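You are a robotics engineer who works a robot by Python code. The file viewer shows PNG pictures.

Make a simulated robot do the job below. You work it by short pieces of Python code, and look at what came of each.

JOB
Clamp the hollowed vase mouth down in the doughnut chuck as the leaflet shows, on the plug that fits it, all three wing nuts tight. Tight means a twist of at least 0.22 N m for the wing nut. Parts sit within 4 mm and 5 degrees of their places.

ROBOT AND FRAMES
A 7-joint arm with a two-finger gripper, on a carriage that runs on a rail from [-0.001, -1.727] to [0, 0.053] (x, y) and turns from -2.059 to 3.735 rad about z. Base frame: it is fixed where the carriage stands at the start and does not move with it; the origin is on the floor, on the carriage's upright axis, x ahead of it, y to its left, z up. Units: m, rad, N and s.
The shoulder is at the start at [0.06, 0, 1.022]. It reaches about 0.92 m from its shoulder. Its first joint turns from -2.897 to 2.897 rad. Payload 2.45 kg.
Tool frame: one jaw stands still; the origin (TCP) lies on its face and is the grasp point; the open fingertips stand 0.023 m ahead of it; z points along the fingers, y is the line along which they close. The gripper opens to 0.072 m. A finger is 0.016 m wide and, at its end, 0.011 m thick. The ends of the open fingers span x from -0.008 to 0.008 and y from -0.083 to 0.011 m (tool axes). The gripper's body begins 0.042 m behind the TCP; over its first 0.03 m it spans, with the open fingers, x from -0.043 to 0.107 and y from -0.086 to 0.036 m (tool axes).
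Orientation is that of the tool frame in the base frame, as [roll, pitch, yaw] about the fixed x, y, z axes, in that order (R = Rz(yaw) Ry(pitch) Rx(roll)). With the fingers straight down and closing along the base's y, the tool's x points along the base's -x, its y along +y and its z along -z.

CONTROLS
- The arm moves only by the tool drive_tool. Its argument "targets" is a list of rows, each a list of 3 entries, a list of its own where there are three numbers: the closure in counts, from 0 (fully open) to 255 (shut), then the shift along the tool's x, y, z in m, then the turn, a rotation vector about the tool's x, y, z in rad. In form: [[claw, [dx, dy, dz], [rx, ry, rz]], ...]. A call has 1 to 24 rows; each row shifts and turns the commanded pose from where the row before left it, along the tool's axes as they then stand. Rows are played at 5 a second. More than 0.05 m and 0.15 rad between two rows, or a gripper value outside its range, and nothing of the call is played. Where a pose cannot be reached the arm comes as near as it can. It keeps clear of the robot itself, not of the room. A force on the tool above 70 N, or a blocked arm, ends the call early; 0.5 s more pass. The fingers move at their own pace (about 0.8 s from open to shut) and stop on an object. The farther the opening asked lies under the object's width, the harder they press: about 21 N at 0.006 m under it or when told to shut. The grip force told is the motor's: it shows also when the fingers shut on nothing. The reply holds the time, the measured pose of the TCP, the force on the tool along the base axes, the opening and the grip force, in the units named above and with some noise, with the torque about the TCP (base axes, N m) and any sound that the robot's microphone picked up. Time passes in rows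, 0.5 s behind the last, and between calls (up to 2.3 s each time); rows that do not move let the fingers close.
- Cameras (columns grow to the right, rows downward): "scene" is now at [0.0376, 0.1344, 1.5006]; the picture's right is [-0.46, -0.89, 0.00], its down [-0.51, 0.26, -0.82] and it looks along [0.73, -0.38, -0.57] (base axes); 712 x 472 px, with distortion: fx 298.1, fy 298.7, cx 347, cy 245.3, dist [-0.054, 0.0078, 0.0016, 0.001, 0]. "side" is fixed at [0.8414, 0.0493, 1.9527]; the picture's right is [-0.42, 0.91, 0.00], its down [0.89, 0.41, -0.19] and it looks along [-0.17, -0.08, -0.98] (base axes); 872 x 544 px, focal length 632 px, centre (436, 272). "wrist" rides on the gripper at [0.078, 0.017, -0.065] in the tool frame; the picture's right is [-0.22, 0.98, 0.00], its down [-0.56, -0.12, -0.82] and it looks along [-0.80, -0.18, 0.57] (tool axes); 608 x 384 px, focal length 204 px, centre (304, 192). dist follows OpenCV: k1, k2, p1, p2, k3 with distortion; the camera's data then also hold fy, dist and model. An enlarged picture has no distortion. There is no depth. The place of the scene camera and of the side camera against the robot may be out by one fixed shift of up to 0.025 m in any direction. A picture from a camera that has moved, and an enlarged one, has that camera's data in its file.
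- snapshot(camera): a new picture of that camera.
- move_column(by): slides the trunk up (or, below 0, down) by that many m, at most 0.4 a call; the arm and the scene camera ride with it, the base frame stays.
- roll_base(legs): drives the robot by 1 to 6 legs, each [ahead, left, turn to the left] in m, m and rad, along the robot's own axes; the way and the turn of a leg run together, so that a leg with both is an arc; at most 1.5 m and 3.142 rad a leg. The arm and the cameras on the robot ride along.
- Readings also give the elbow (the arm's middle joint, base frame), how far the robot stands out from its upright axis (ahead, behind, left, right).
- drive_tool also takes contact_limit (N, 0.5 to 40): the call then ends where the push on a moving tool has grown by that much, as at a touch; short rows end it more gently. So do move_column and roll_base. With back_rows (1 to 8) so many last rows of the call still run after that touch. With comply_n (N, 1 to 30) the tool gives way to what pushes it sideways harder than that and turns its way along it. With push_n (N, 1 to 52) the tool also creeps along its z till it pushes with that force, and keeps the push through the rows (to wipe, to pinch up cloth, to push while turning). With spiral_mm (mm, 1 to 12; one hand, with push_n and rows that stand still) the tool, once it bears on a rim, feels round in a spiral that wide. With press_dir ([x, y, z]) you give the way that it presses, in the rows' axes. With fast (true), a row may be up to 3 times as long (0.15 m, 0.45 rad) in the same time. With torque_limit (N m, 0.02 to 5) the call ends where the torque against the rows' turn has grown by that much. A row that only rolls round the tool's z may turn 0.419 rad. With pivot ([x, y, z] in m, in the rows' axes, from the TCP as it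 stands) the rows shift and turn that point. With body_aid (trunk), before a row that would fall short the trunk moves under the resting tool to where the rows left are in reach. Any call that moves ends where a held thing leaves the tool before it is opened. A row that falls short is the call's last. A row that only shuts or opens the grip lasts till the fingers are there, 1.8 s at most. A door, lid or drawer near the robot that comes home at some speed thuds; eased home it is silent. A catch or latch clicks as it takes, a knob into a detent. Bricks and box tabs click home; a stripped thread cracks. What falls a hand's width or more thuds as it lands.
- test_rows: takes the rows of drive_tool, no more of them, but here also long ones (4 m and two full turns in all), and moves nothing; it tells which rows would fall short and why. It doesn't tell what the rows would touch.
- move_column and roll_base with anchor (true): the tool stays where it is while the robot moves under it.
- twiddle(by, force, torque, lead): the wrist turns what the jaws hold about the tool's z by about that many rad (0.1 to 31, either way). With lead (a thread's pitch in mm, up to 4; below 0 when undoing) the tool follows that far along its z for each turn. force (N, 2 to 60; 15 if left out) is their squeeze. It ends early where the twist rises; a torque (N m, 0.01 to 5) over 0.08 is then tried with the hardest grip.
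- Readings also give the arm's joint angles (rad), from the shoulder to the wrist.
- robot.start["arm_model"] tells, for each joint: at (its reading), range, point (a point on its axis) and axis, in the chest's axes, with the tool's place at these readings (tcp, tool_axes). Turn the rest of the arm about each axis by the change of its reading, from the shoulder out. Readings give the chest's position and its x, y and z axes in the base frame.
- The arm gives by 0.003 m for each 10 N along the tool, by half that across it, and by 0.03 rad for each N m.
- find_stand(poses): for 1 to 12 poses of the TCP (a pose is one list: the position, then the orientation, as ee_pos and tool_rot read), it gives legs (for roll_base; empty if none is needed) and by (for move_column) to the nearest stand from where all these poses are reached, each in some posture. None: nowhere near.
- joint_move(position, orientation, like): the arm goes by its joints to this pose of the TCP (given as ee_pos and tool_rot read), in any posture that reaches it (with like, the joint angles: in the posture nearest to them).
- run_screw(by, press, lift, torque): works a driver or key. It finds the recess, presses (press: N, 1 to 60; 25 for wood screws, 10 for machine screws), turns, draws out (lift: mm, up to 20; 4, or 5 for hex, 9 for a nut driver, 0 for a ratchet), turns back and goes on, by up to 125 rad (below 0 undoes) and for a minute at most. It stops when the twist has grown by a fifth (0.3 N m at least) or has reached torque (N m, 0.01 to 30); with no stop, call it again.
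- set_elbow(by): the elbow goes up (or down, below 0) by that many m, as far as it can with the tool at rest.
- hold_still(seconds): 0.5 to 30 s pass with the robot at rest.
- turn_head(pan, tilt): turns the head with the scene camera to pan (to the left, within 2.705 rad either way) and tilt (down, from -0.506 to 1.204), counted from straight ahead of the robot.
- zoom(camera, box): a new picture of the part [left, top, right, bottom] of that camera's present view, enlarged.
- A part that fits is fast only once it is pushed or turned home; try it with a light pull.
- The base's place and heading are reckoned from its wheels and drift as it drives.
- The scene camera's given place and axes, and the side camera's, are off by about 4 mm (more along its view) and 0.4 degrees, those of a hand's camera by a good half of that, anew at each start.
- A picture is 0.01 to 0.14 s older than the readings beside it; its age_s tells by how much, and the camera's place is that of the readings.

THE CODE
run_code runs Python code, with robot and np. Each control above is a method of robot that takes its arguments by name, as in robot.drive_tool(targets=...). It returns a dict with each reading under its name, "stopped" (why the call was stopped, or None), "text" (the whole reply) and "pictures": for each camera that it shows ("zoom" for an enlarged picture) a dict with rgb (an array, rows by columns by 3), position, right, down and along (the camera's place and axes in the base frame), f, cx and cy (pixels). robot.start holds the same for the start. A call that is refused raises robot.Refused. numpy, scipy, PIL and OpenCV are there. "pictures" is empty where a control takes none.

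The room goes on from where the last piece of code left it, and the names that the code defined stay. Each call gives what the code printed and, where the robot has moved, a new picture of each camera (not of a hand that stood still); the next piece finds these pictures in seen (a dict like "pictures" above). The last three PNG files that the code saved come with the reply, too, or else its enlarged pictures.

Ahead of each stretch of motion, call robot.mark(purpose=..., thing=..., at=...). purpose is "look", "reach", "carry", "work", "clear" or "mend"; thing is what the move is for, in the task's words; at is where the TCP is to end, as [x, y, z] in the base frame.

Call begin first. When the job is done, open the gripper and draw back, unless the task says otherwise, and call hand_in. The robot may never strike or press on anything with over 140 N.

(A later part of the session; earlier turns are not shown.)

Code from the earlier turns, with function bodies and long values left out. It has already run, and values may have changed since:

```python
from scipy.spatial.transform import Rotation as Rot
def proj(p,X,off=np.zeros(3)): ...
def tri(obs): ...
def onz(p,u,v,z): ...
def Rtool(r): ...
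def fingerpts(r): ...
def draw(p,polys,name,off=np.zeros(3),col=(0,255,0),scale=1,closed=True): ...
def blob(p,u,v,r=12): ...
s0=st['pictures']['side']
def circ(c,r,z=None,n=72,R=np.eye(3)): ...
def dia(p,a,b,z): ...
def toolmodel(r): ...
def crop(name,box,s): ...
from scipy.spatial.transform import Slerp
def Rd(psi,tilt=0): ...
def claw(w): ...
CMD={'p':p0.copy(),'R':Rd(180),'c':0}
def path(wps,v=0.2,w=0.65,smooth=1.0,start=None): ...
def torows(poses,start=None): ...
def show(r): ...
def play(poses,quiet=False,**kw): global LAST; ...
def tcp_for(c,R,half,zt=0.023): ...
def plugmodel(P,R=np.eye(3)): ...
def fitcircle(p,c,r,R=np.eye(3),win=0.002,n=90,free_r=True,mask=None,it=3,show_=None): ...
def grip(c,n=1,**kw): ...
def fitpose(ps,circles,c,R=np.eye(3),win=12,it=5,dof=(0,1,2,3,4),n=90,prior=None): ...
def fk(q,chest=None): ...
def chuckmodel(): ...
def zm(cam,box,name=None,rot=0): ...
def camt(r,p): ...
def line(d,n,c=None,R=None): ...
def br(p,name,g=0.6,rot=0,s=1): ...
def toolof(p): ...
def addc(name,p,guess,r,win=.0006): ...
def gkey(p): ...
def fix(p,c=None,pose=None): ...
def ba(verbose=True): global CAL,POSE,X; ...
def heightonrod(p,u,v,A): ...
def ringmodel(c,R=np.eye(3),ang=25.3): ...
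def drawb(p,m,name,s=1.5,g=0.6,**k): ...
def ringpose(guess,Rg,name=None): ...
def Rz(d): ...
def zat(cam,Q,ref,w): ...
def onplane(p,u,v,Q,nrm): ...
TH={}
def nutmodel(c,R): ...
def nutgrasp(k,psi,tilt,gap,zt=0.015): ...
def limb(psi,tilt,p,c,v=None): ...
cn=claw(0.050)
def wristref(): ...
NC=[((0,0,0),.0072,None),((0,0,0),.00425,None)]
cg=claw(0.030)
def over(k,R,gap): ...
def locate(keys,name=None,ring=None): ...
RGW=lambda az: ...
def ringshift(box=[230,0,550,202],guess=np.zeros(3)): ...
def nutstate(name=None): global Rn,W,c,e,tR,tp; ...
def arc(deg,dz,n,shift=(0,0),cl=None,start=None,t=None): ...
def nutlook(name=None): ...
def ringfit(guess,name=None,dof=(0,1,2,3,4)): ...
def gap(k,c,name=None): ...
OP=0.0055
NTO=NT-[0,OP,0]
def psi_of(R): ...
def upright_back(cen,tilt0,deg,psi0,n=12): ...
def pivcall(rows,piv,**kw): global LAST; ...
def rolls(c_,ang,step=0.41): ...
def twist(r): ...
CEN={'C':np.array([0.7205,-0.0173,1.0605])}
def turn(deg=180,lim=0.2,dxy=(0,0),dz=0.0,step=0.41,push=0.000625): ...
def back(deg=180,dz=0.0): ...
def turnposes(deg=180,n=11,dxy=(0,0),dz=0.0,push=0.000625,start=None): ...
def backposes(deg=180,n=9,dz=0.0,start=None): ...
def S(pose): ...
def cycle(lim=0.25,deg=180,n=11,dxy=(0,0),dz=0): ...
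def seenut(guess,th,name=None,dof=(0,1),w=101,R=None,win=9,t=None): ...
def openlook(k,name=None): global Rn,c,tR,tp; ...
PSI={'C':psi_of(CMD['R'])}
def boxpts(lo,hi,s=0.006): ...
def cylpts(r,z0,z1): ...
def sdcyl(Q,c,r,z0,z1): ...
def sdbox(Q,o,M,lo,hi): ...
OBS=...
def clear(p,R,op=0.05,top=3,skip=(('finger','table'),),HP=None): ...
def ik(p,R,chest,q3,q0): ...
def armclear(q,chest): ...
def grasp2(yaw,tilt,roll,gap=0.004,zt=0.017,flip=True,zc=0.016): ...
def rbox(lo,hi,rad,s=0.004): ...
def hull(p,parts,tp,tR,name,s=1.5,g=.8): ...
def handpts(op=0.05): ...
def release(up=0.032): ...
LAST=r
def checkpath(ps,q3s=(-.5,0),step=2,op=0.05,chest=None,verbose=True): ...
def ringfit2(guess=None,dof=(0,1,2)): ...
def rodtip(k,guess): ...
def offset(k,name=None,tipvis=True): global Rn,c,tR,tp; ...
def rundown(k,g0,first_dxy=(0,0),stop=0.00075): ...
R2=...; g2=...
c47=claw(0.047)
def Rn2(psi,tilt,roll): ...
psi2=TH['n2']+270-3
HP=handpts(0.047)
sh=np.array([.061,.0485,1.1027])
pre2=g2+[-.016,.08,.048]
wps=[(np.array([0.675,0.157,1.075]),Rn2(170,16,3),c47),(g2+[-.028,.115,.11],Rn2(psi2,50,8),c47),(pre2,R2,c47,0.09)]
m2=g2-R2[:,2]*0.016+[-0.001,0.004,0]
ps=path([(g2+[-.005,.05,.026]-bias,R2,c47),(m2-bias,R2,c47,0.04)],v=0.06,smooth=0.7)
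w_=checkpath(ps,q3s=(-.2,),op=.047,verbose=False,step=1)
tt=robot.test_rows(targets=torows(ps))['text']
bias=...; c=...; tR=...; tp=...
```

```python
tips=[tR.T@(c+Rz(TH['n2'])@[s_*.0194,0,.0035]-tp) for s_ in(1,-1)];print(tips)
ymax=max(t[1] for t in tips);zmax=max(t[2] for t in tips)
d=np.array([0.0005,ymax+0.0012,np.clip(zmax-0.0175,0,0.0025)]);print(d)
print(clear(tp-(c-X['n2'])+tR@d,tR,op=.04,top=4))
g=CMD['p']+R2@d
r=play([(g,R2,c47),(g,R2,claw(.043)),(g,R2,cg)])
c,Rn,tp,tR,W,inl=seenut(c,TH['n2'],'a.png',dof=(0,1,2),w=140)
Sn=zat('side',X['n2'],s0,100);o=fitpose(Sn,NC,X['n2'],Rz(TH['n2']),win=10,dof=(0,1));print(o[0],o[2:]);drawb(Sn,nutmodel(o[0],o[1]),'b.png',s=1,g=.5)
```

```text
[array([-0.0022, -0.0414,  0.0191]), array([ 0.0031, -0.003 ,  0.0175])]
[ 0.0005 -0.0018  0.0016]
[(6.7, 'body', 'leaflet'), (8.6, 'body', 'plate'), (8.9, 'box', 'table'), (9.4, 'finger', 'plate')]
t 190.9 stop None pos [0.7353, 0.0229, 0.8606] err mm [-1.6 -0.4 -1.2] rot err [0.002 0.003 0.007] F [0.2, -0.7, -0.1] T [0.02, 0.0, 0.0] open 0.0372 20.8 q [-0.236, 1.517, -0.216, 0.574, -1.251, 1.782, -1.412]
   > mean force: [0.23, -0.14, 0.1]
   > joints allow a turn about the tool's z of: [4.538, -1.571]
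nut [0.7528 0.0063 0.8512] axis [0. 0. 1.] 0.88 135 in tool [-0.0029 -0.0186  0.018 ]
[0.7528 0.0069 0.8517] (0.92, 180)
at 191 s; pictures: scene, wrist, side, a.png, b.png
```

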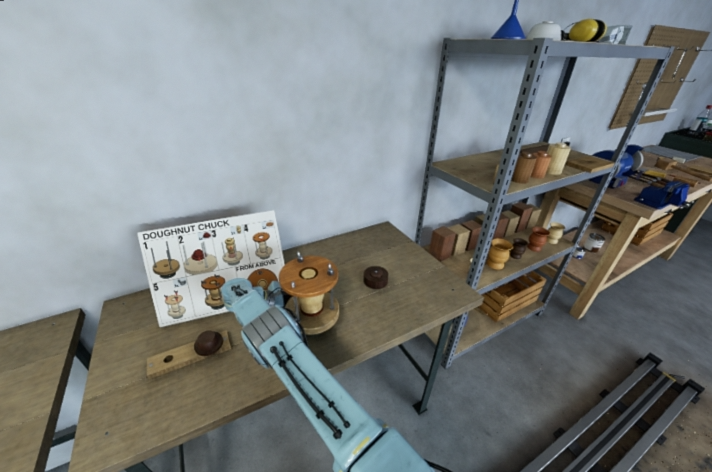

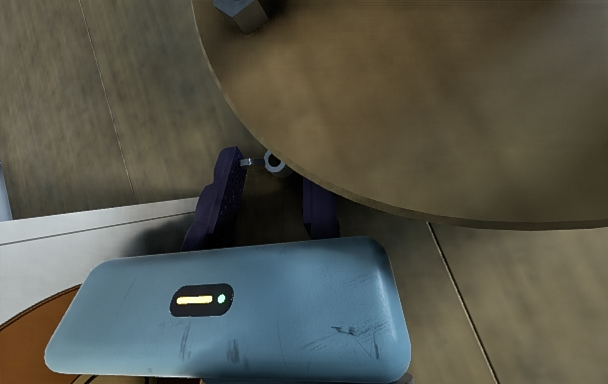

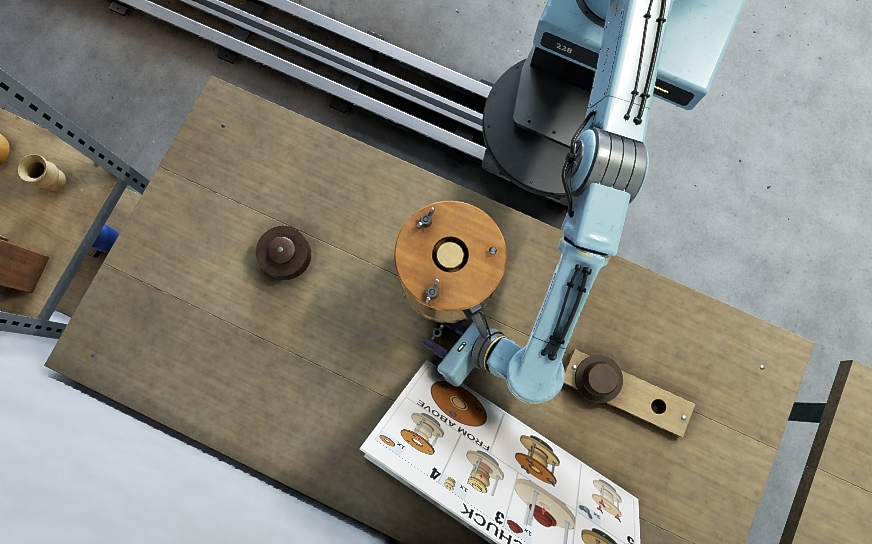

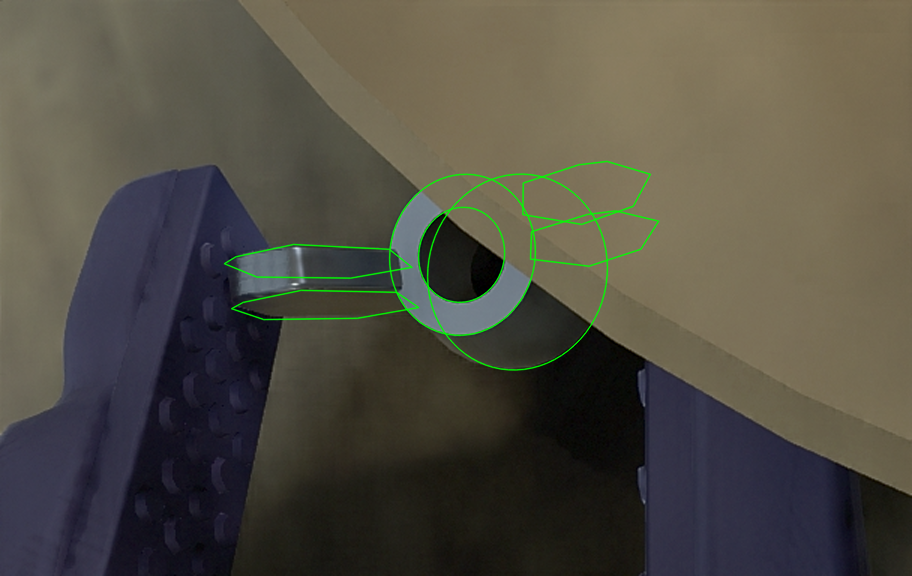

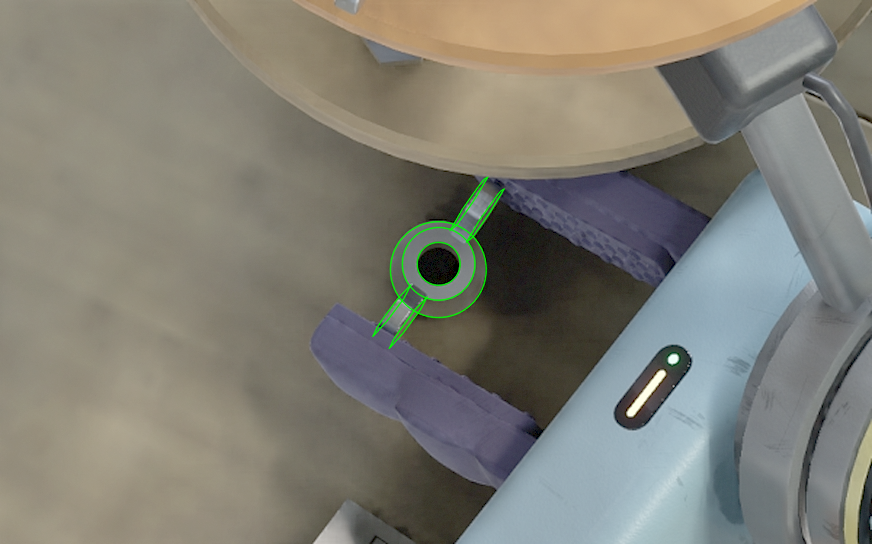

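```python
nut_t=tR.T@(c-tp);nut_R=tR.T@Rn
hv=over('B',R2,0.006)
robot.mark(purpose='carry',thing='third wing nut',at=[round(float(a),4) for a in over('B',R2,-0.0075)])
ps=path([(g+[0,0.012,0.009],R2,cg,0.04),(g+[-.005,.053,.028],R2,cg,0.08),(g+[-.022,.095,.065],R2,cg,0.13),(np.array([0.665,0.145,1.06]),R2,cg),(np.array([0.635,0.115,1.10]),R2,cg),(hv+[0,0,0.016],R2,cg,0.12),(hv,R2,cg,0.035)],v=0.17,smooth=0.8)
w_=checkpath(ps,q3s=(-.3,0),op=.038,verbose=True,step=2);tt=robot.test_rows(targets=torows(ps[:24]))['text'];print(len(ps),w_,tt)
nw=min(min(f(np.concatenate(nutmodel(p_+R_@nut_t,R_@nut_R))).min() for k,f in OBS.items() if k!='table') for p_,R_,_ in ps);print('nut clearance',nw)
if w_>6 and tt.startswith('every') and nw>0.004:
    r=play(ps)
    e,es=offset('B','a.png',tipvis=False)
```

```text
[0.7369 0.024  0.8623] (6.5, 'body', 'leaflet') [(43.0, 'fore0.14', 'ring'), (29.8, 'fore0.16', 'ring')] q4 0.56 e 0.0
[0.7367 0.0353 0.8702] (7.3, 'finger', 'plate') [(41.7, 'wrist', 'rack'), (38.7, 'fore0.16', 'ring')] q4 0.56 e 0.0
[0.7338 0.0608 0.8826] (9.6, 'finger', 'plate') [(34.5, 'wrist', 'rack'), (34.3, 'wrist', 'rack')] q4 0.55 e 0.0
[0.7254 0.0923 0.9039] (19.9, 'finger', 'plate') [(41.8, 'wrist', 'rack'), (41.7, 'wrist', 'rack')] q4 0.61 e 0.0
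[0.7084 0.1213 0.9443] (48.3, 'finger', 'plate') [(79.9, 'wrist', 'rack'), (79.9, 'wrist', 'rack')] q4 0.75 e 0.0
[0.6858 0.1339 1.0044] (57.5, 'finger', 'ring') [(140.0, 'wrist', 'rack'), (140.0, 'wrist', 'rack')] q4 0.93 e 0.0
[0.6614 0.1389 1.0626] (49.3, 'finger', 'ring') [(192.2, 'wrist', 'ring'), (192.2, 'wrist', 'ring')] q4 1.06 e 0.0
[0.6323 0.1062 1.0986] (43.1, 'finger', 'ring') [(180.0, 'wrist', 'ring'), (180.1, 'wrist', 'ring')] q4 1.27 e 0.0
[0.6154 0.0647 1.1005] (27.9, 'finger', 'rods') [(149.4, 'wrist', 'ring'), (149.6, 'wrist', 'ring')] q4 1.41 e 0.0
[0.6115 0.0546 1.0904] (19.2, 'finger', 'rods') [(135.6, 'wrist', 'ring'), (135.8, 'wrist', 'ring')] q4 1.45 e 0.0
[0.6115 0.0546 1.0851] (15.9, 'finger', 'rods') [(132.3, 'wrist', 'ring'), (132.5, 'wrist', 'ring')] q4 1.45 e 0.0
21 6.5 every row is in reach
nut clearance 0.008132523750026311
t 195.3 stop None pos [0.6104, 0.0529, 1.0849] err mm [-1.1 -1.7 -0.2] rot err [ 0.001  0.003 -0.003] F [-0.4, -0.6, 0.7] T [0.01, 0.0, 0.01] open 0.0372 20.9 q [-0.38, 0.803, -0.188, 1.454, -1.281, 1.695, -1.215]
   > joints allow a turn about the tool's z of: [6.109, -1.745]
nut [0.6259 0.0375 1.0749] axis [-0.0137  0.0105  0.9999] 0.91 204 in tool [-0.0027 -0.0185  0.0178]
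 ring shift [-0.9114 -0.2578 -0.7967] (0.91, 297) by ring [-0.8041  0.7995  6.3234]
 by side [-0.3357  0.6259  6.3234] (0.86, 179)
at 195 s; pictures: scene, wrist, side, a.png, sa.png
```

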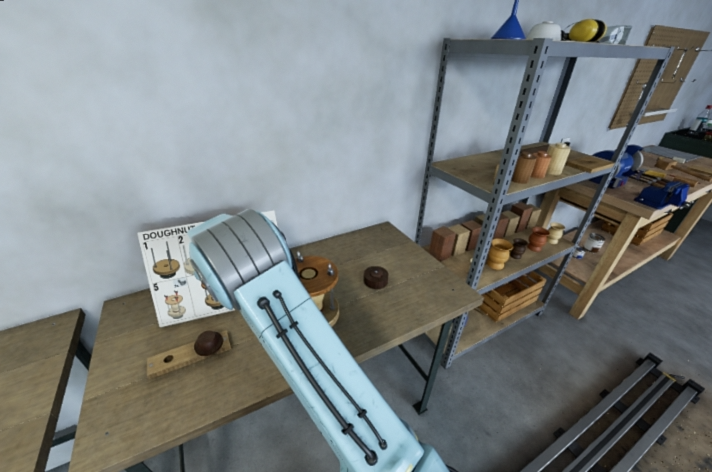

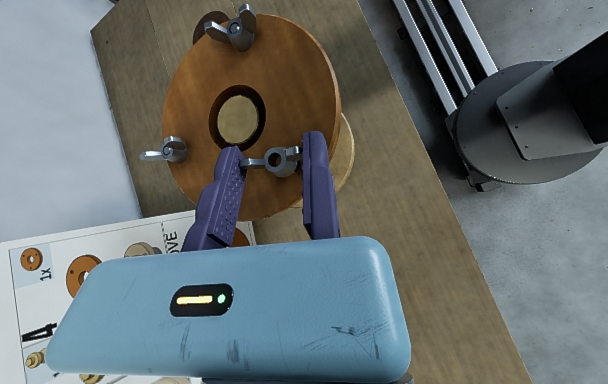

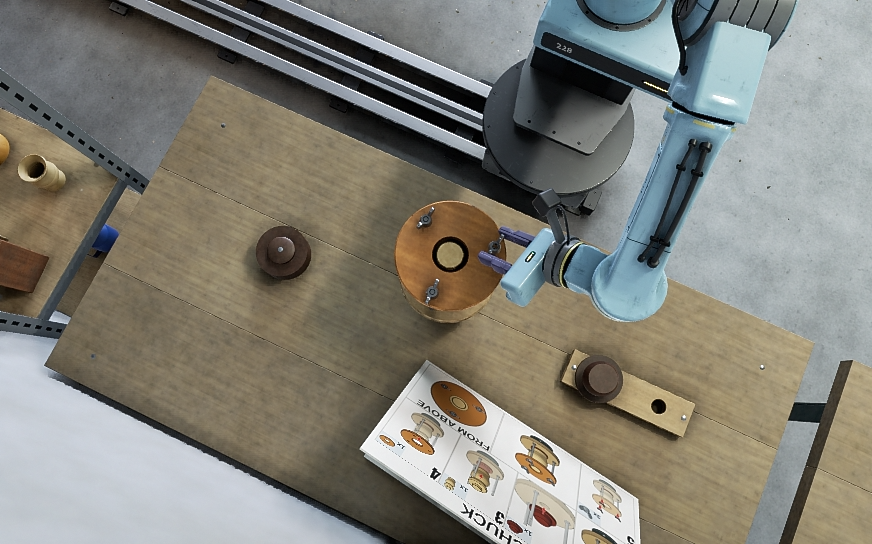

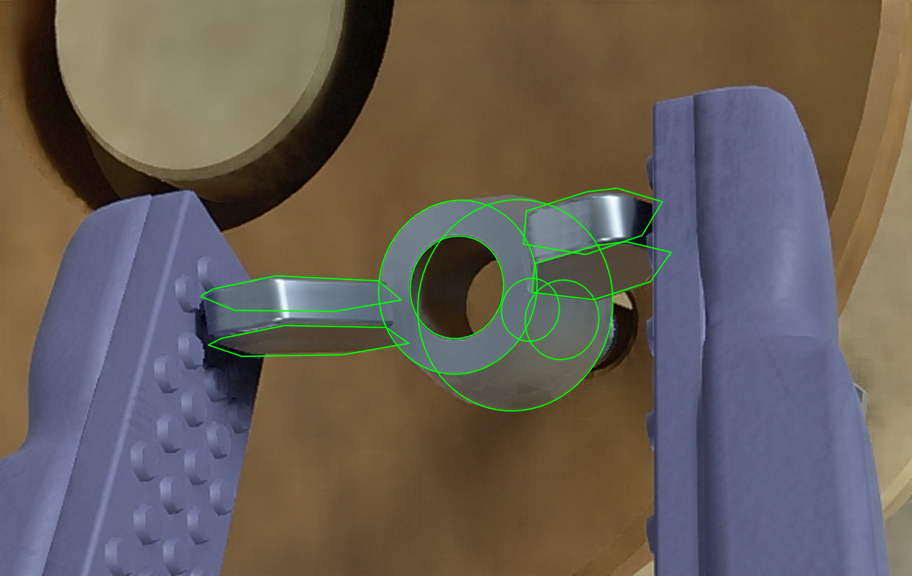

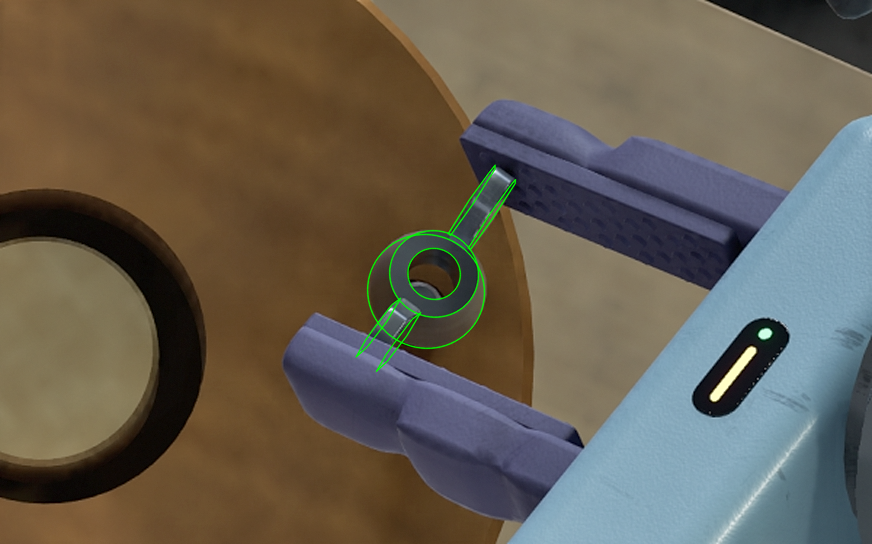

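```python
nut_t=tR.T@(c-tp);nut_R=tR.T@Rn
R2b=Rot.from_rotvec(0.7*np.cross(Rn[:,2],[0,0,1])).as_matrix()@R2;pv=nut_t-0.012*nut_R[:,2]
a=CMD['p']+R2@pv-R2b@pv+[0.0006,-0.0007,0]
ps=[(a+[0,0,-z],R2b,cg) for z in (0.0015,0.004,0.0062,0.0082,0.0102,0.012,0.0134,0.0144,0.0144)]
print(clear(*ps[-1][:2],op=.038,top=5))
r=play(ps,contact_limit=7)
e,es=offset('B','a.png',tipvis=False)
```

```text
[(4.9, 'finger', 'ring'), (12.8, 'finger', 'rods'), (14.0, 'finger', 'vase'), (45.1, 'body', 'ring'), (46.6, 'box', 'ring')]
t 197.2 stop None pos [0.6116, 0.0533, 1.0731] err mm [-0.7 -0.4  2.1] rot err [-0.001 -0.001 -0.006] F [-0.2, -0.4, 2.5] T [-0.05, -0.02, -0.02] open 0.0372 20.7 q [-0.374, 0.826, -0.182, 1.452, -1.274, 1.677, -1.197]
   > joints allow a turn about the tool's z of: [6.109, -1.745]
nut [0.6272 0.0375 1.0614] axis [-0.0101  0.0092  0.9999] 0.95 203 in tool [-0.0028 -0.0185  0.0178]
 ring shift [-0.8621  0.1766 -1.1018] (0.91, 301) by ring [ 0.3172  0.4204 -6.8371]
 by side [ 0.6788  0.2606 -6.8371] (0.89, 180)
at 197 s; pictures: scene, wrist, side, a.png, sa.png
```

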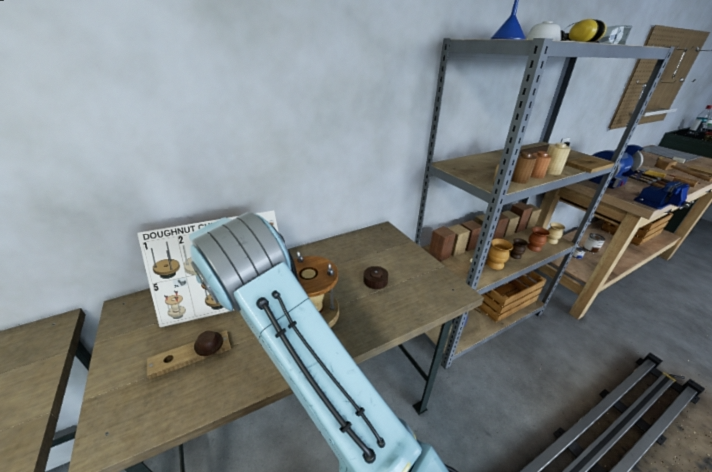

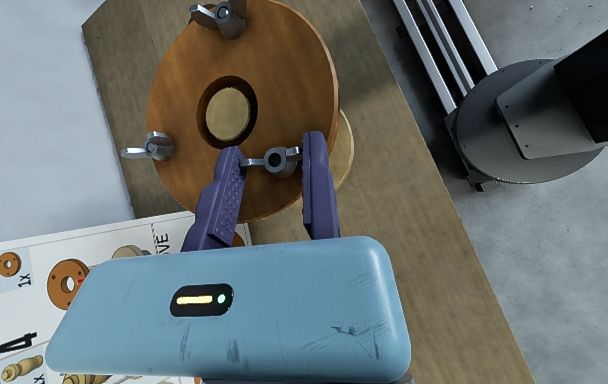

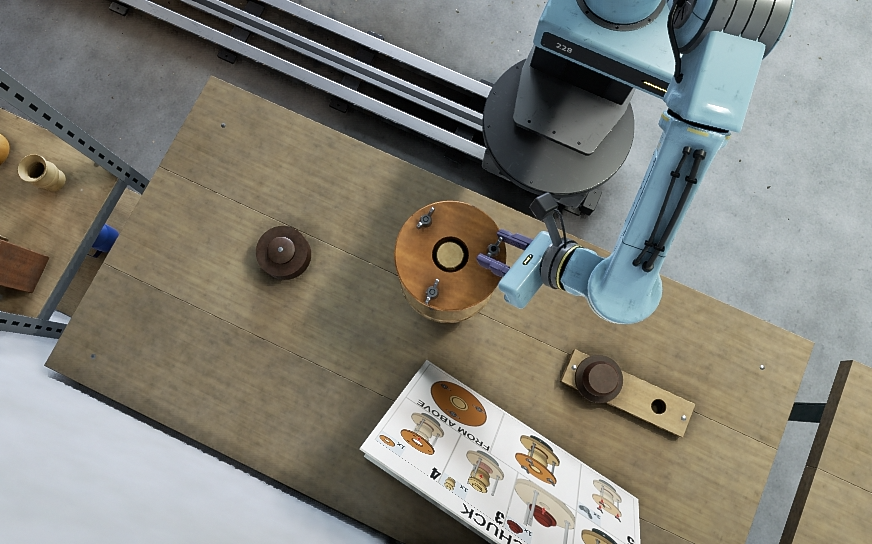

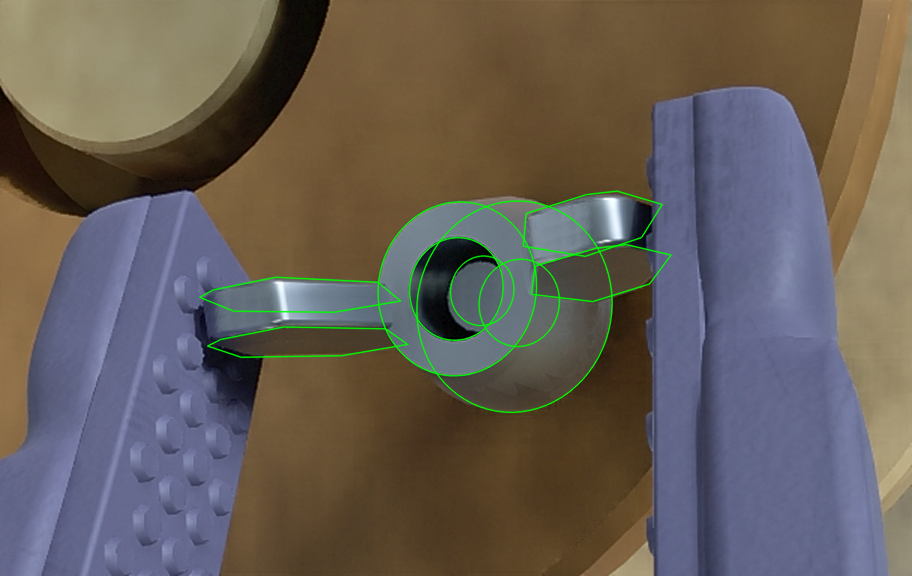

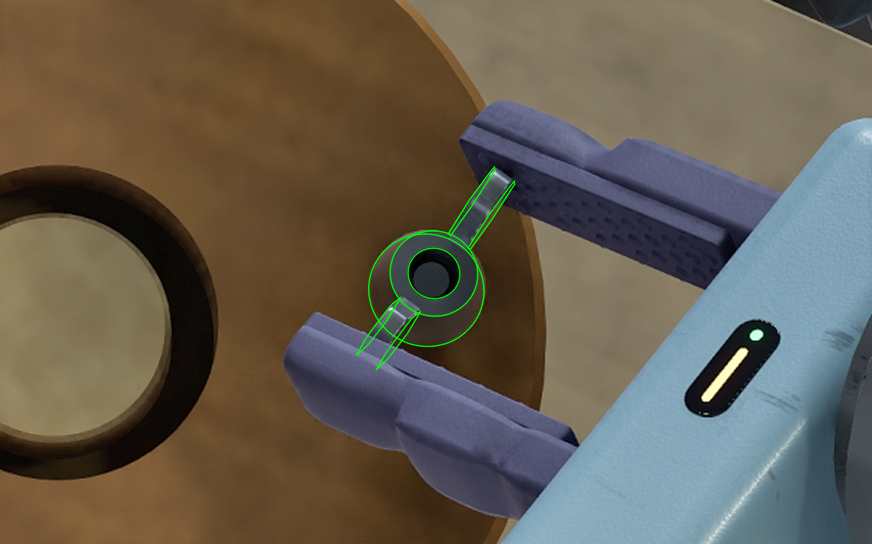

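```python
nut_t=tR.T@(c-tp);nut_R=tR.T@Rn
cc=CMD['p']+CMD['R']@nut_t;print('cmd nut centre',cc,cc-X['B'])
ps=arc(35,0.0004,6);w_=checkpath(ps,q3s=(-.2,),op=.038,verbose=False,step=1);print(w_,clear(*ps[-1][:2],op=.05,top=5),robot.test_rows(targets=torows(ps))['text'])
robot.mark(purpose='work',thing='third wing nut',at=[round(float(a),4) for a in ps[-1][0]])
if w_>3:
    r=play(ps,torque_limit=0.25)
    if not r['stopped']:
        cc=CMD['p']+CMD['R']@nut_t;F=np.array(r['wrist_force'])
        wd=CMD['R']@nut_R[:,0];psiB=np.degrees(np.arctan2(wd[1],wd[0]))+270;print(psiB)
        CEN['B']=np.array([cc[0]+0.0001*F[0],cc[1]+0.0001*F[1],1.0620])
        p0_,R0_=CMD['p'].copy(),CMD['R'].copy();p1_=p0_+R0_@[0,OP,0]+[0,0,0.0015]
        ps=[(p0_,R0_,cn),(p1_,R0_,cn)];c0=p1_+R0_@NTO;sl=Slerp([0,1],Rot.from_matrix([R0_,Rd(psiB)]))
        n=9;w=np.ones(n);w[0]=w[-1]=0.5;u=np.cumsum(w)/w.sum()
        for f in u:
            R=sl(min(f,1)).as_matrix();ps.append((c0+(CEN['B']-c0)*f-R@NTO,R,cn))
        print(checkpath(ps,q3s=(-.2,),op=.05,verbose=False,step=1))
        r=play(ps)
        g_=openlook('B','a.png')
```

```text
cmd nut centre [0.6284 0.0362 1.0612] [ 0.0006 -0.0007  0.0038]
5.2 [(5.5, 'finger', 'ring'), (12.6, 'finger', 'rods'), (13.6, 'finger', 'vase'), (29.4, 'box', 'ring'), (36.5, 'body', 'ring')] every row is in reach
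t 198.8 stop None pos [0.6241, 0.0595, 1.072] err mm [-1.2 -0.3  1.4] rot err [-0.003 -0.004  0.   ] F [0.4, -0.7, 6.2] T [-0.19, -0.08, 0.0] open 0.0372 20.7 q [-0.335, 1.063, -0.374, 0.972, -1.237, 2.4, -1.522]
   > joints allow a turn about the tool's z of: [5.585, -1.396]
223.3738240793648
5.5
t 202.1 stop None pos [0.6102, 0.0531, 1.0807] err mm [-1.4 -0.9  0.1] rot err [-0.003  0.    -0.001] F [-0.2, 0.0, 0.3] T [0.0, 0.0, 0.0] open 0.0505 0.0 q [0.03, 0.604, 0.065, 1.574, -0.354, 1.131, -1.016]
   > joints allow a turn about the tool's z of: [5.934, -2.443]
nut [0.6274 0.0375 1.0615] axis [0. 0. 1.] 0.94 207 in tool [-0.001  -0.0237  0.0185]
  gap mm 4.79 ring [ 0.6574 -0.0165  1.0447] tilt [ 0.0002 -0.0008] (0.86, 256) nut-ring xy err [0.3875 0.3573]
at 202 s; pictures: scene, wrist, side, a.png
```

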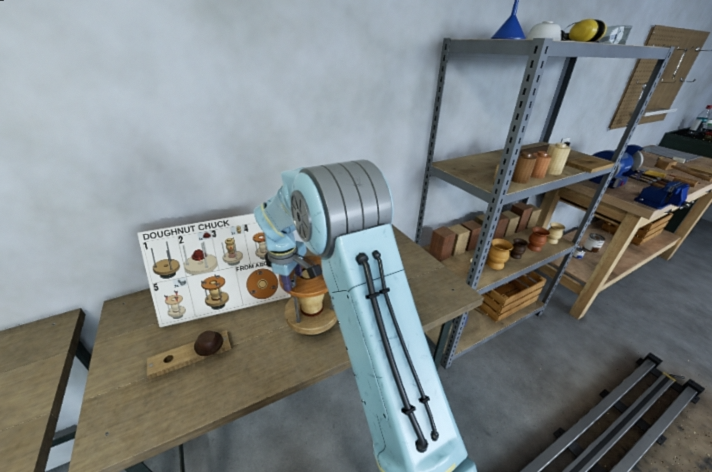

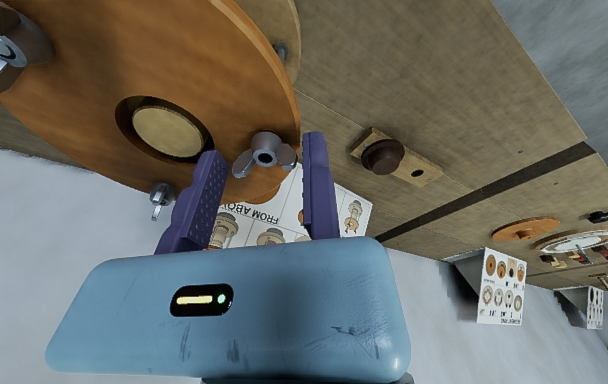

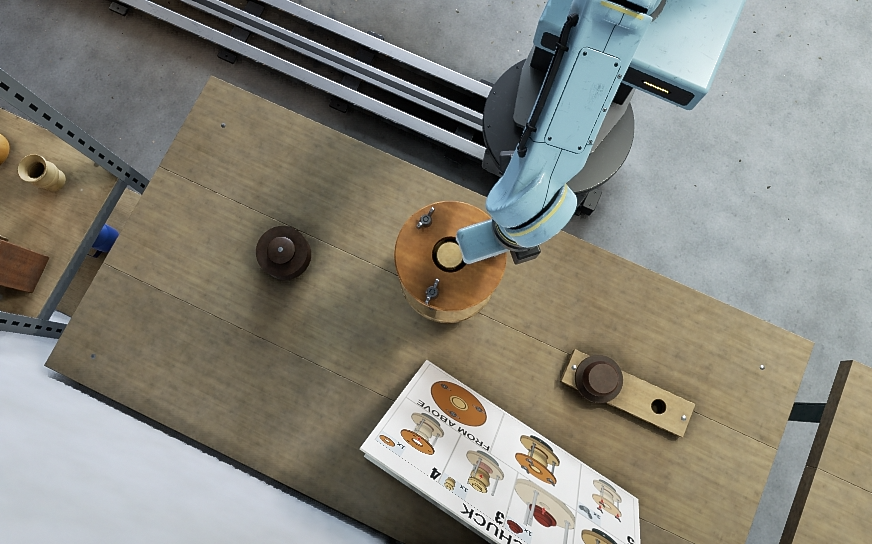

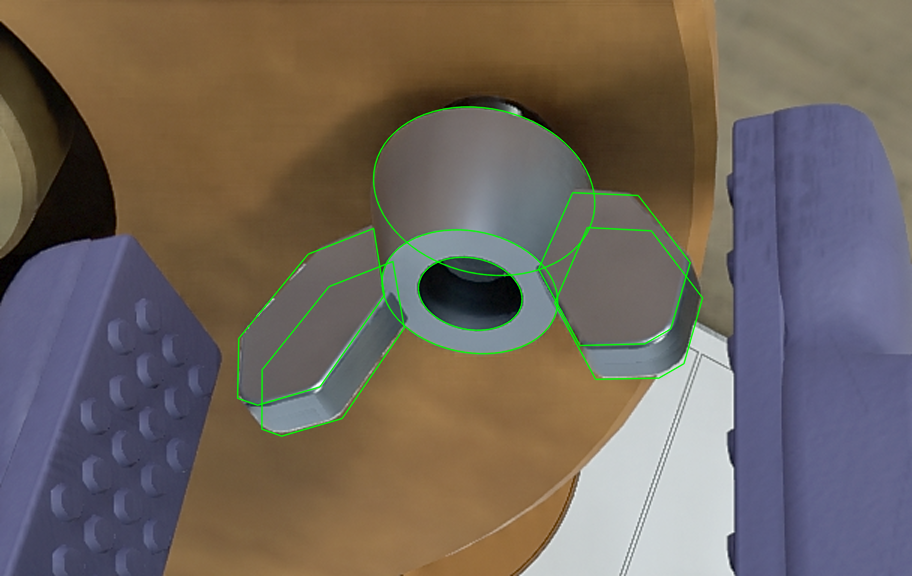

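```python
def rundown(k,g0,deg0,first_dxy=(0,0),stop=0.00065):
    r=play(turnposes(deg0,10,dz=0.0,push=0.0009,dxy=first_dxy),fast=True,torque_limit=0.25);print('   twist',twist(r))
    g=openlook(k,'a.png');exp=g0-0.00125*deg0/360
    while not r['stopped'] and abs(g-exp)<0.0004 and (g+exp)/2>stop:
        ct=tR.T@(c-tp);dxy=np.clip(0.00005*np.array(r['wrist_force'][:2])-0.2*(tR@[ct[0],0,0])[:2],-.0005,.0005)
        r=cycle(dxy=dxy,dz=float(np.clip(0.4*(ct[2]-0.0183),-.0005,.0005)));exp=0.6*exp+0.4*g-0.000625
        g=openlook(k,'a.png')
    print('gap',g,'expected',exp);return g
g_=rundown('B',0.0047,150,(0,0.0012))
```

```text
t 205.4 stop None pos [0.6458, 0.0311, 1.0808] err mm [-1.  -0.8  1.1] rot err [0.001 0.    0.   ] F [-2.4, 2.3, 1.0] T [0.03, -0.04, 0.02] open 0.0374 20.8 q [-0.323, 0.759, -0.607, 1.415, 0.093, 1.309, 1.131]
   > joints allow a turn about the tool's z of: [3.142, -4.887]
   twist 0.049
nut [0.6291 0.0371 1.0605] axis [0. 0. 1.] 0.96 206 in tool [-0.0007 -0.0192  0.0192]
  gap mm 4.04 ring [ 0.659  -0.0167  1.0445] tilt [ 0.0009 -0.0003] (0.88, 237) nut-ring xy err [0.3676 0.2283]
t 211.3 stop None pos [0.6448, 0.0313, 1.0796] err mm [-1.9 -0.8  0.9] rot err [-0.003 -0.001 -0.004] F [-2.0, 0.5, 0.6] T [0.02, -0.07, 0.08] open 0.0374 20.7 q [-0.328, 0.761, -0.611, 1.421, 0.094, 1.299, 1.14]
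   > joints allow a turn about the tool's z of: [3.142, -4.887]
   twist 0.078
nut [0.6273 0.037  1.0612] axis [0. 0. 1.] 0.95 207 in tool [-0.0004 -0.0192  0.0174]
  gap mm 3.27 ring [ 0.6573 -0.0168  1.0459] tilt [0.0027 0.0005] (0.86, 228) nut-ring xy err [0.282  0.1708]
t 216.9 stop None pos [0.6457, 0.034, 1.078] err mm [-0.9  1.8 -0.4] rot err [ 0.003 -0.    -0.005] F [0.0, 1.7, -0.9] T [0.01, -0.08, -0.01] open 0.0374 16.7 q [-0.323, 0.761, -0.604, 1.422, 0.098, 1.297, 1.138]
   > joints allow a turn about the tool's z of: [3.142, -4.887]
   twist 0.021
nut [0.6278 0.0358 1.0597] axis [0. 0. 1.] 0.94 207 in tool [-0.0012 -0.0192  0.017 ]
  gap mm 2.75 ring [ 0.6578 -0.018   1.0449] tilt [0.0031 0.0003] (0.86, 222) nut-ring xy err [0.3078 0.1886]
t 222.8 stop None pos [0.6458, 0.0339, 1.0784] err mm [-0.9  1.4  0.1] rot err [ 0.003  0.003 -0.003] F [-5.3, 1.0, -0.8] T [0.01, -0.02, 0.03] open 0.0374 20.5 q [-0.323, 0.764, -0.606, 1.415, 0.093, 1.304, 1.136]
   > joints allow a turn about the tool's z of: [3.142, -4.887]
   twist 0.019
nut [0.6289 0.0366 1.0585] axis [0. 0. 1.] 0.94 206 in tool [-0.0012 -0.0192  0.0181]
  gap mm 2.0 ring [ 0.6588 -0.0171  1.0444] tilt [ 0.0045 -0.0001] (0.87, 217) nut-ring xy err [0.4182 0.1709]
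t 229.2 stop None pos [0.6448, 0.0308, 1.0771] err mm [-1.7 -2.  -0.7] rot err [-0.004  0.003 -0.011] F [-2.2, -3.4, -1.0] T [-0.02, -0.02, 0.11] open 0.0374 17.0 q [-0.325, 0.764, -0.606, 1.421, 0.091, 1.297, 1.147]
   > joints allow a turn about the tool's z of: [3.142, -4.887]
   twist 0.036
nut [0.6271 0.0368 1.0598] axis [0. 0. 1.] 0.92 206 in tool [-0.0001 -0.0192  0.0174]
  gap mm 1.42 ring [ 0.6571 -0.0169  1.0463] tilt [0.004  0.0005] (0.86, 221) nut-ring xy err [0.3441 0.1963]
t 235.1 stop None pos [0.6447, 0.0311, 1.0771] err mm [-1.7 -1.5 -0.4] rot err [ 0.    -0.002 -0.006] F [4.1, 0.4, 1.8] T [0.01, 0.03, 0.0] open 0.0374 21.1 q [-0.323, 0.761, -0.602, 1.426, 0.096, 1.288, 1.143]
   > joints allow a turn about the tool's z of: [3.142, -4.887]
   twist 0.03
nut [0.6276 0.0362 1.0586] axis [0. 0. 1.] 0.94 210 in tool [-0.0004 -0.0191  0.018 ]
  gap mm 0.88 ring [ 0.6575 -0.0177  1.0457] tilt [0.0021 0.0002] (0.86, 224) nut-ring xy err [0.4529 0.2817]
t 241.1 stop None pos [0.6456, 0.0327, 1.0743] err mm [-1.  -0.  -2.7] rot err [ 0.005  0.003 -0.006] F [-1.6, 1.7, 0.3] T [0.04, -0.02, 0.01] open 0.0374 16.7 q [-0.307, 0.759, -0.572, 1.419, 0.079, 1.288, 1.161]
   > joints allow a turn about the tool's z of: [3.142, -4.887]
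   twist 0.032
nut [0.6281 0.0361 1.0573] axis [0. 0. 1.] 0.9 205 in tool [-0.0024 -0.0192  0.0173]
  gap mm 0.25 ring [ 0.658  -0.0177  1.045 ] tilt [0.0033 0.0016] (0.87, 204) nut-ring xy err [0.3485 0.2264]
gap 0.00025073935304224804 expected 0.000220287659444477
at 241 s; pictures: scene, wrist, side, a.png
```

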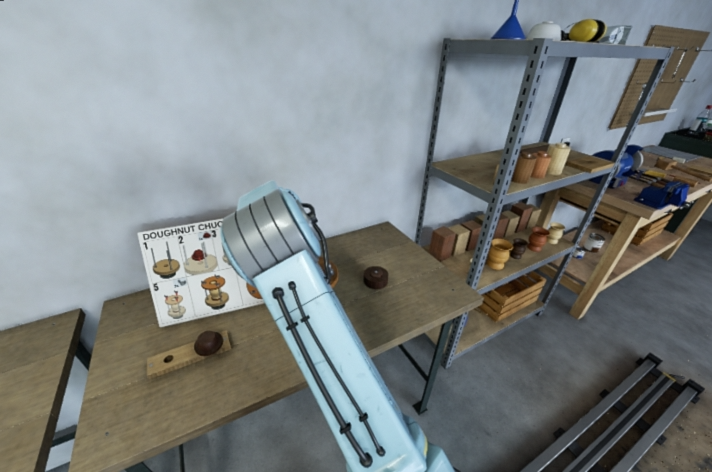

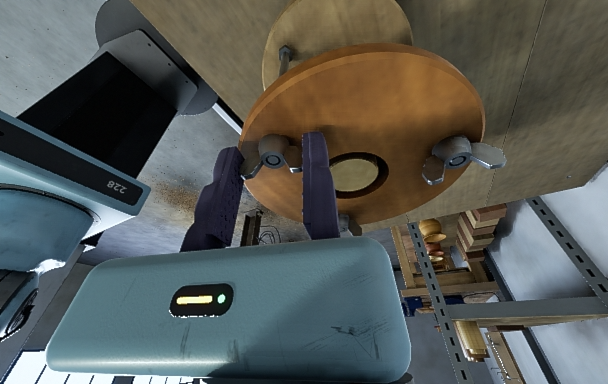

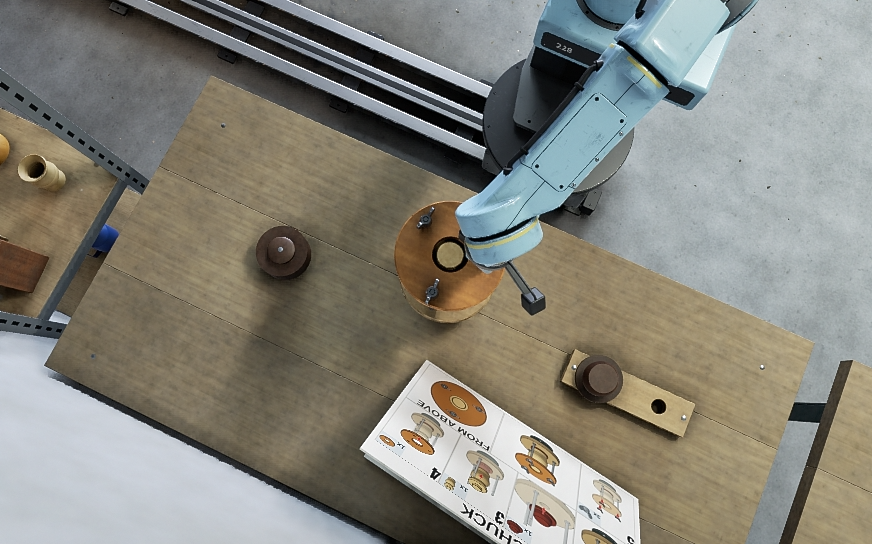

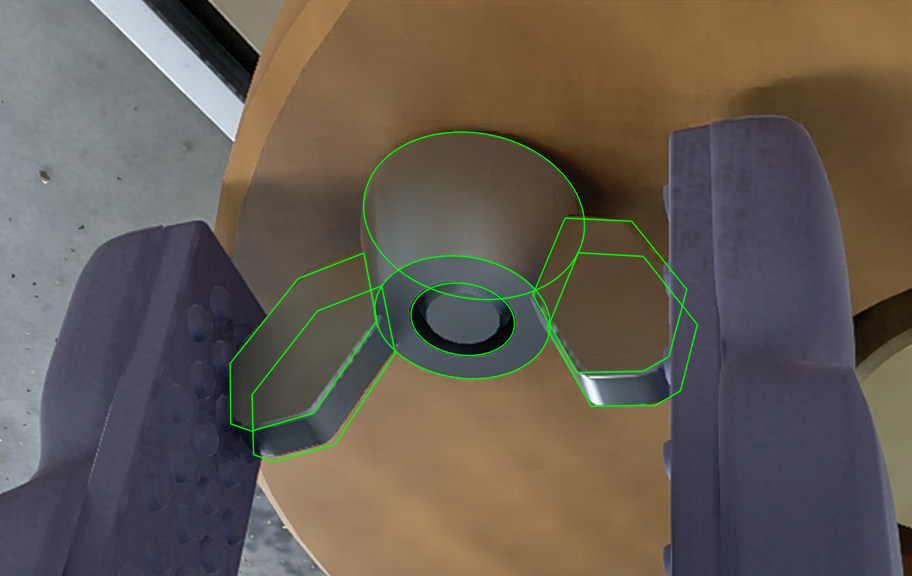

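```python
def tighten(deg,lim,step=0.08,hold=0):
    global LAST
    t=nut_t.copy();n=max(1,int(np.ceil(np.radians(deg)/step)));a=np.radians(deg)/n
    rows=[[cg,[0,0,round(0.00125*a/2/np.pi,7)],[0,0,round(a,6)]]]*n+[[cg,[0,0,0],[0,0,0]]]*hold
    p0=psi_of(Rtool(LAST))
    r=pivcall(rows,t,torque_limit=lim)
    T=np.array(r['wrist_torque'])-np.cross(Rtool(r)@t,r.get('mean force',r['wrist_force']))
    print('   turned',round((p0-psi_of(Rtool(r)))%360,1),'psi',round(psi_of(Rtool(r)),1),'twist',round(T[2],3));return r
nut_t=tR.T@(c-tp)
r=tighten(100,0.2,step=0.09)
g_=openlook('B','a.png')
```

```text
t 246.2 stop None pos [0.6198, 0.0199, 1.0749] err mm [-1.2  2.3 -1.8] rot err [ 0.003 -0.     0.001] F [-1.7, 6.6, 0.0] T [-0.01, 0.0, 0.1] open 0.038 17.0 q [-0.56, 0.906, -1.101, 1.536, 0.422, 1.459, 2.499]
   > joints allow a turn about the tool's z of: [1.571, -6.283]
   turned 99.6 psi -26.6 twist 0.026
nut [0.6279 0.0376 1.0565] axis [0. 0. 1.] 0.93 206 in tool [-0.0022 -0.0192  0.017 ]
  gap mm 0.16 ring [ 0.6578 -0.0164  1.0444] tilt [-0.0016 -0.0002] (0.88, 196) nut-ring xy err [0.4359 0.4113]
at 246 s; pictures: scene, wrist, side, a.png
```

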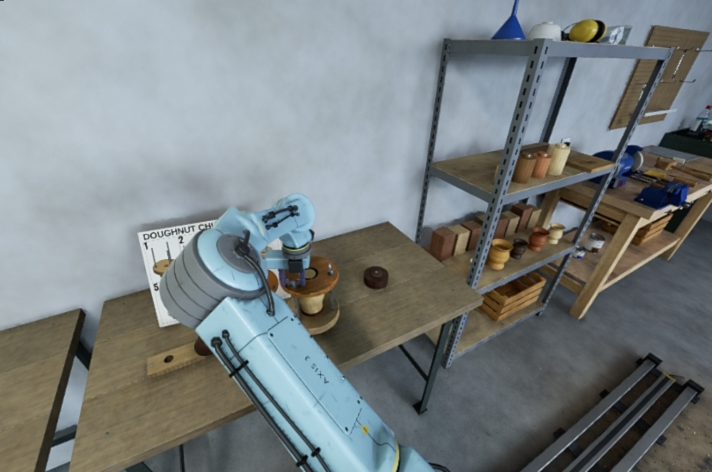

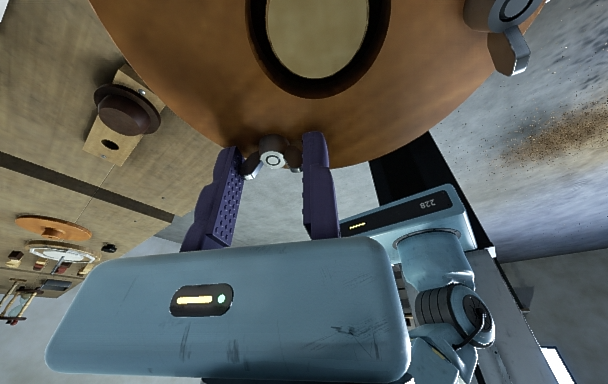

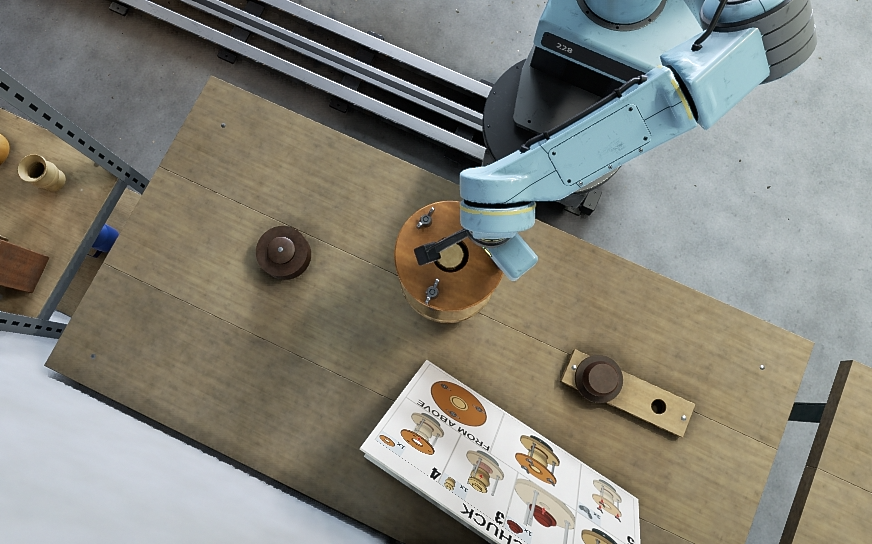

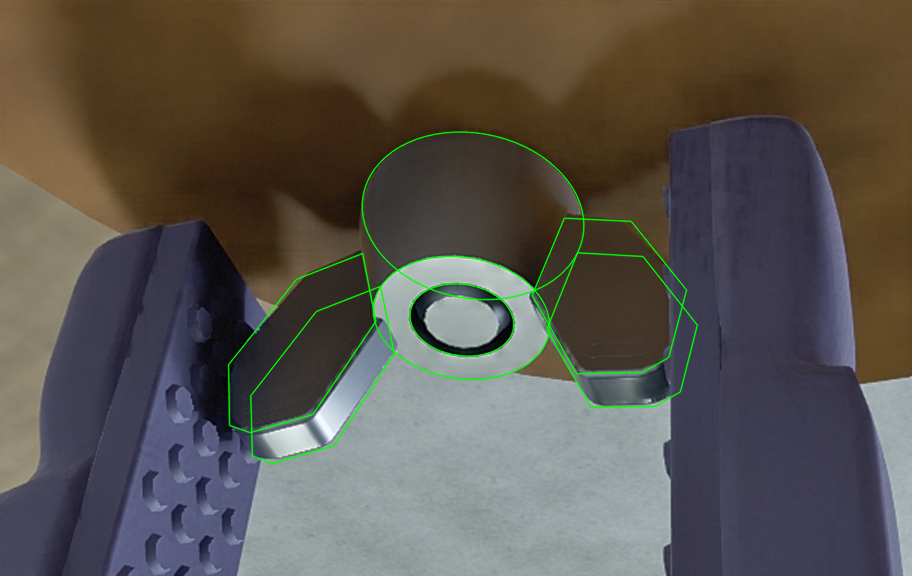

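```python
PSI['B']=psi_of(Rtool(r))
def rebase(k):
    """shift CMD so that it is the true tool pose, from the last look at nut k"""
    F=np.array(LAST['wrist_force'])
    true=tp-np.r_[(c-X[k])[:2],c[2]-1.0572];d=true-CMD['p']-np.r_[0.00015*F[:2],0];print('rebase',d*1000);CMD['p']=CMD['p']+d
def goto(k,psi):
    p,R=CMD['p'].copy(),CMD['R'].copy();q=p+R@[0,OP,0]+[0,0,0.002];psi0=psi_of(R)
    psi0=(psi0-PSINOW+180)%360-180+PSINOW
    ps=[(p,R,cn),(q,R,cn)];c0=q+R@NTO;c1=np.array([X[k][0],X[k][1],1.0577])
    n=int(np.clip(np.ceil(abs(psi-psi0)/15)+3,12,22));u=np.linspace(0,1,n+1)[1:]
    sm=lambda x:(lambda y:y*y*(3-2*y))(np.clip(x,0,1))
    w=np.minimum(1,np.minimum(np.arange(1,n+1),np.arange(n,0,-1))/2.5);ur=np.cumsum(w)/w.sum()
    for f,fr in zip(u,ur):
        Rk=Rd(psi0+(psi-psi0)*fr);cc=c0+(c1-c0)*sm((f-0.2)/0.55)+[0,0,0.03*min(sm(f/0.3),sm((1-f)/0.33))]
        ps.append((cc-Rk@NTO,Rk,cn))
    return ps
rebase('B');PSINOW=-26.6;NUTS='ABC'
ps=goto('C',PSI['C']+180-0.5);print(len(ps),checkpath(ps,q3s=(-.5,),step=1,verbose=False),[clear(p_,R_,top=1)[0][0] for p_,R_,_ in ps])
robot.mark(purpose='reach',thing='first wing nut',at=[round(float(a),4) for a in ps[-1][0]])
r=play(ps,fast=True)
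g_=openlook('C','a.png')
```

```text
rebase [ 0.3723  0.0134 -2.6004]
24 0.1 [0.1, 4.4, 4.1, 3.6, 3.1, 5.5, 10.8, 14.4, 15.1, 15.1, 15.1, 17.3, 19.0, 17.5, 17.1, 15.5, 15.5, 13.9, 9.6, 5.4, 4.7, 4.7, 4.7, 4.7]
t 252.1 stop None pos [0.6956, -0.0185, 1.0762] err mm [-1.  -2.3 -0.1] rot err [-0.002 -0.001 -0.001] F [0.2, 0.1, -0.4] T [0.01, -0.04, 0.0] open 0.0496 0.0 q [0.223, 0.84, 0.248, 1.141, -0.599, 1.401, -1.939]
   > joints allow a turn about the tool's z of: [6.283, -1.222]
nut [ 0.7202 -0.016   1.0583] axis [0. 0. 1.] 0.93 206 in tool [-0.0029 -0.0252  0.0201]
  gap mm 0.39 ring [ 0.657  -0.0162  1.0459] tilt [-0.0005 -0.0012] (0.94, 276) nut-ring xy err [0.1134 0.0552]
at 252 s; pictures: scene, wrist, side, a.png
```

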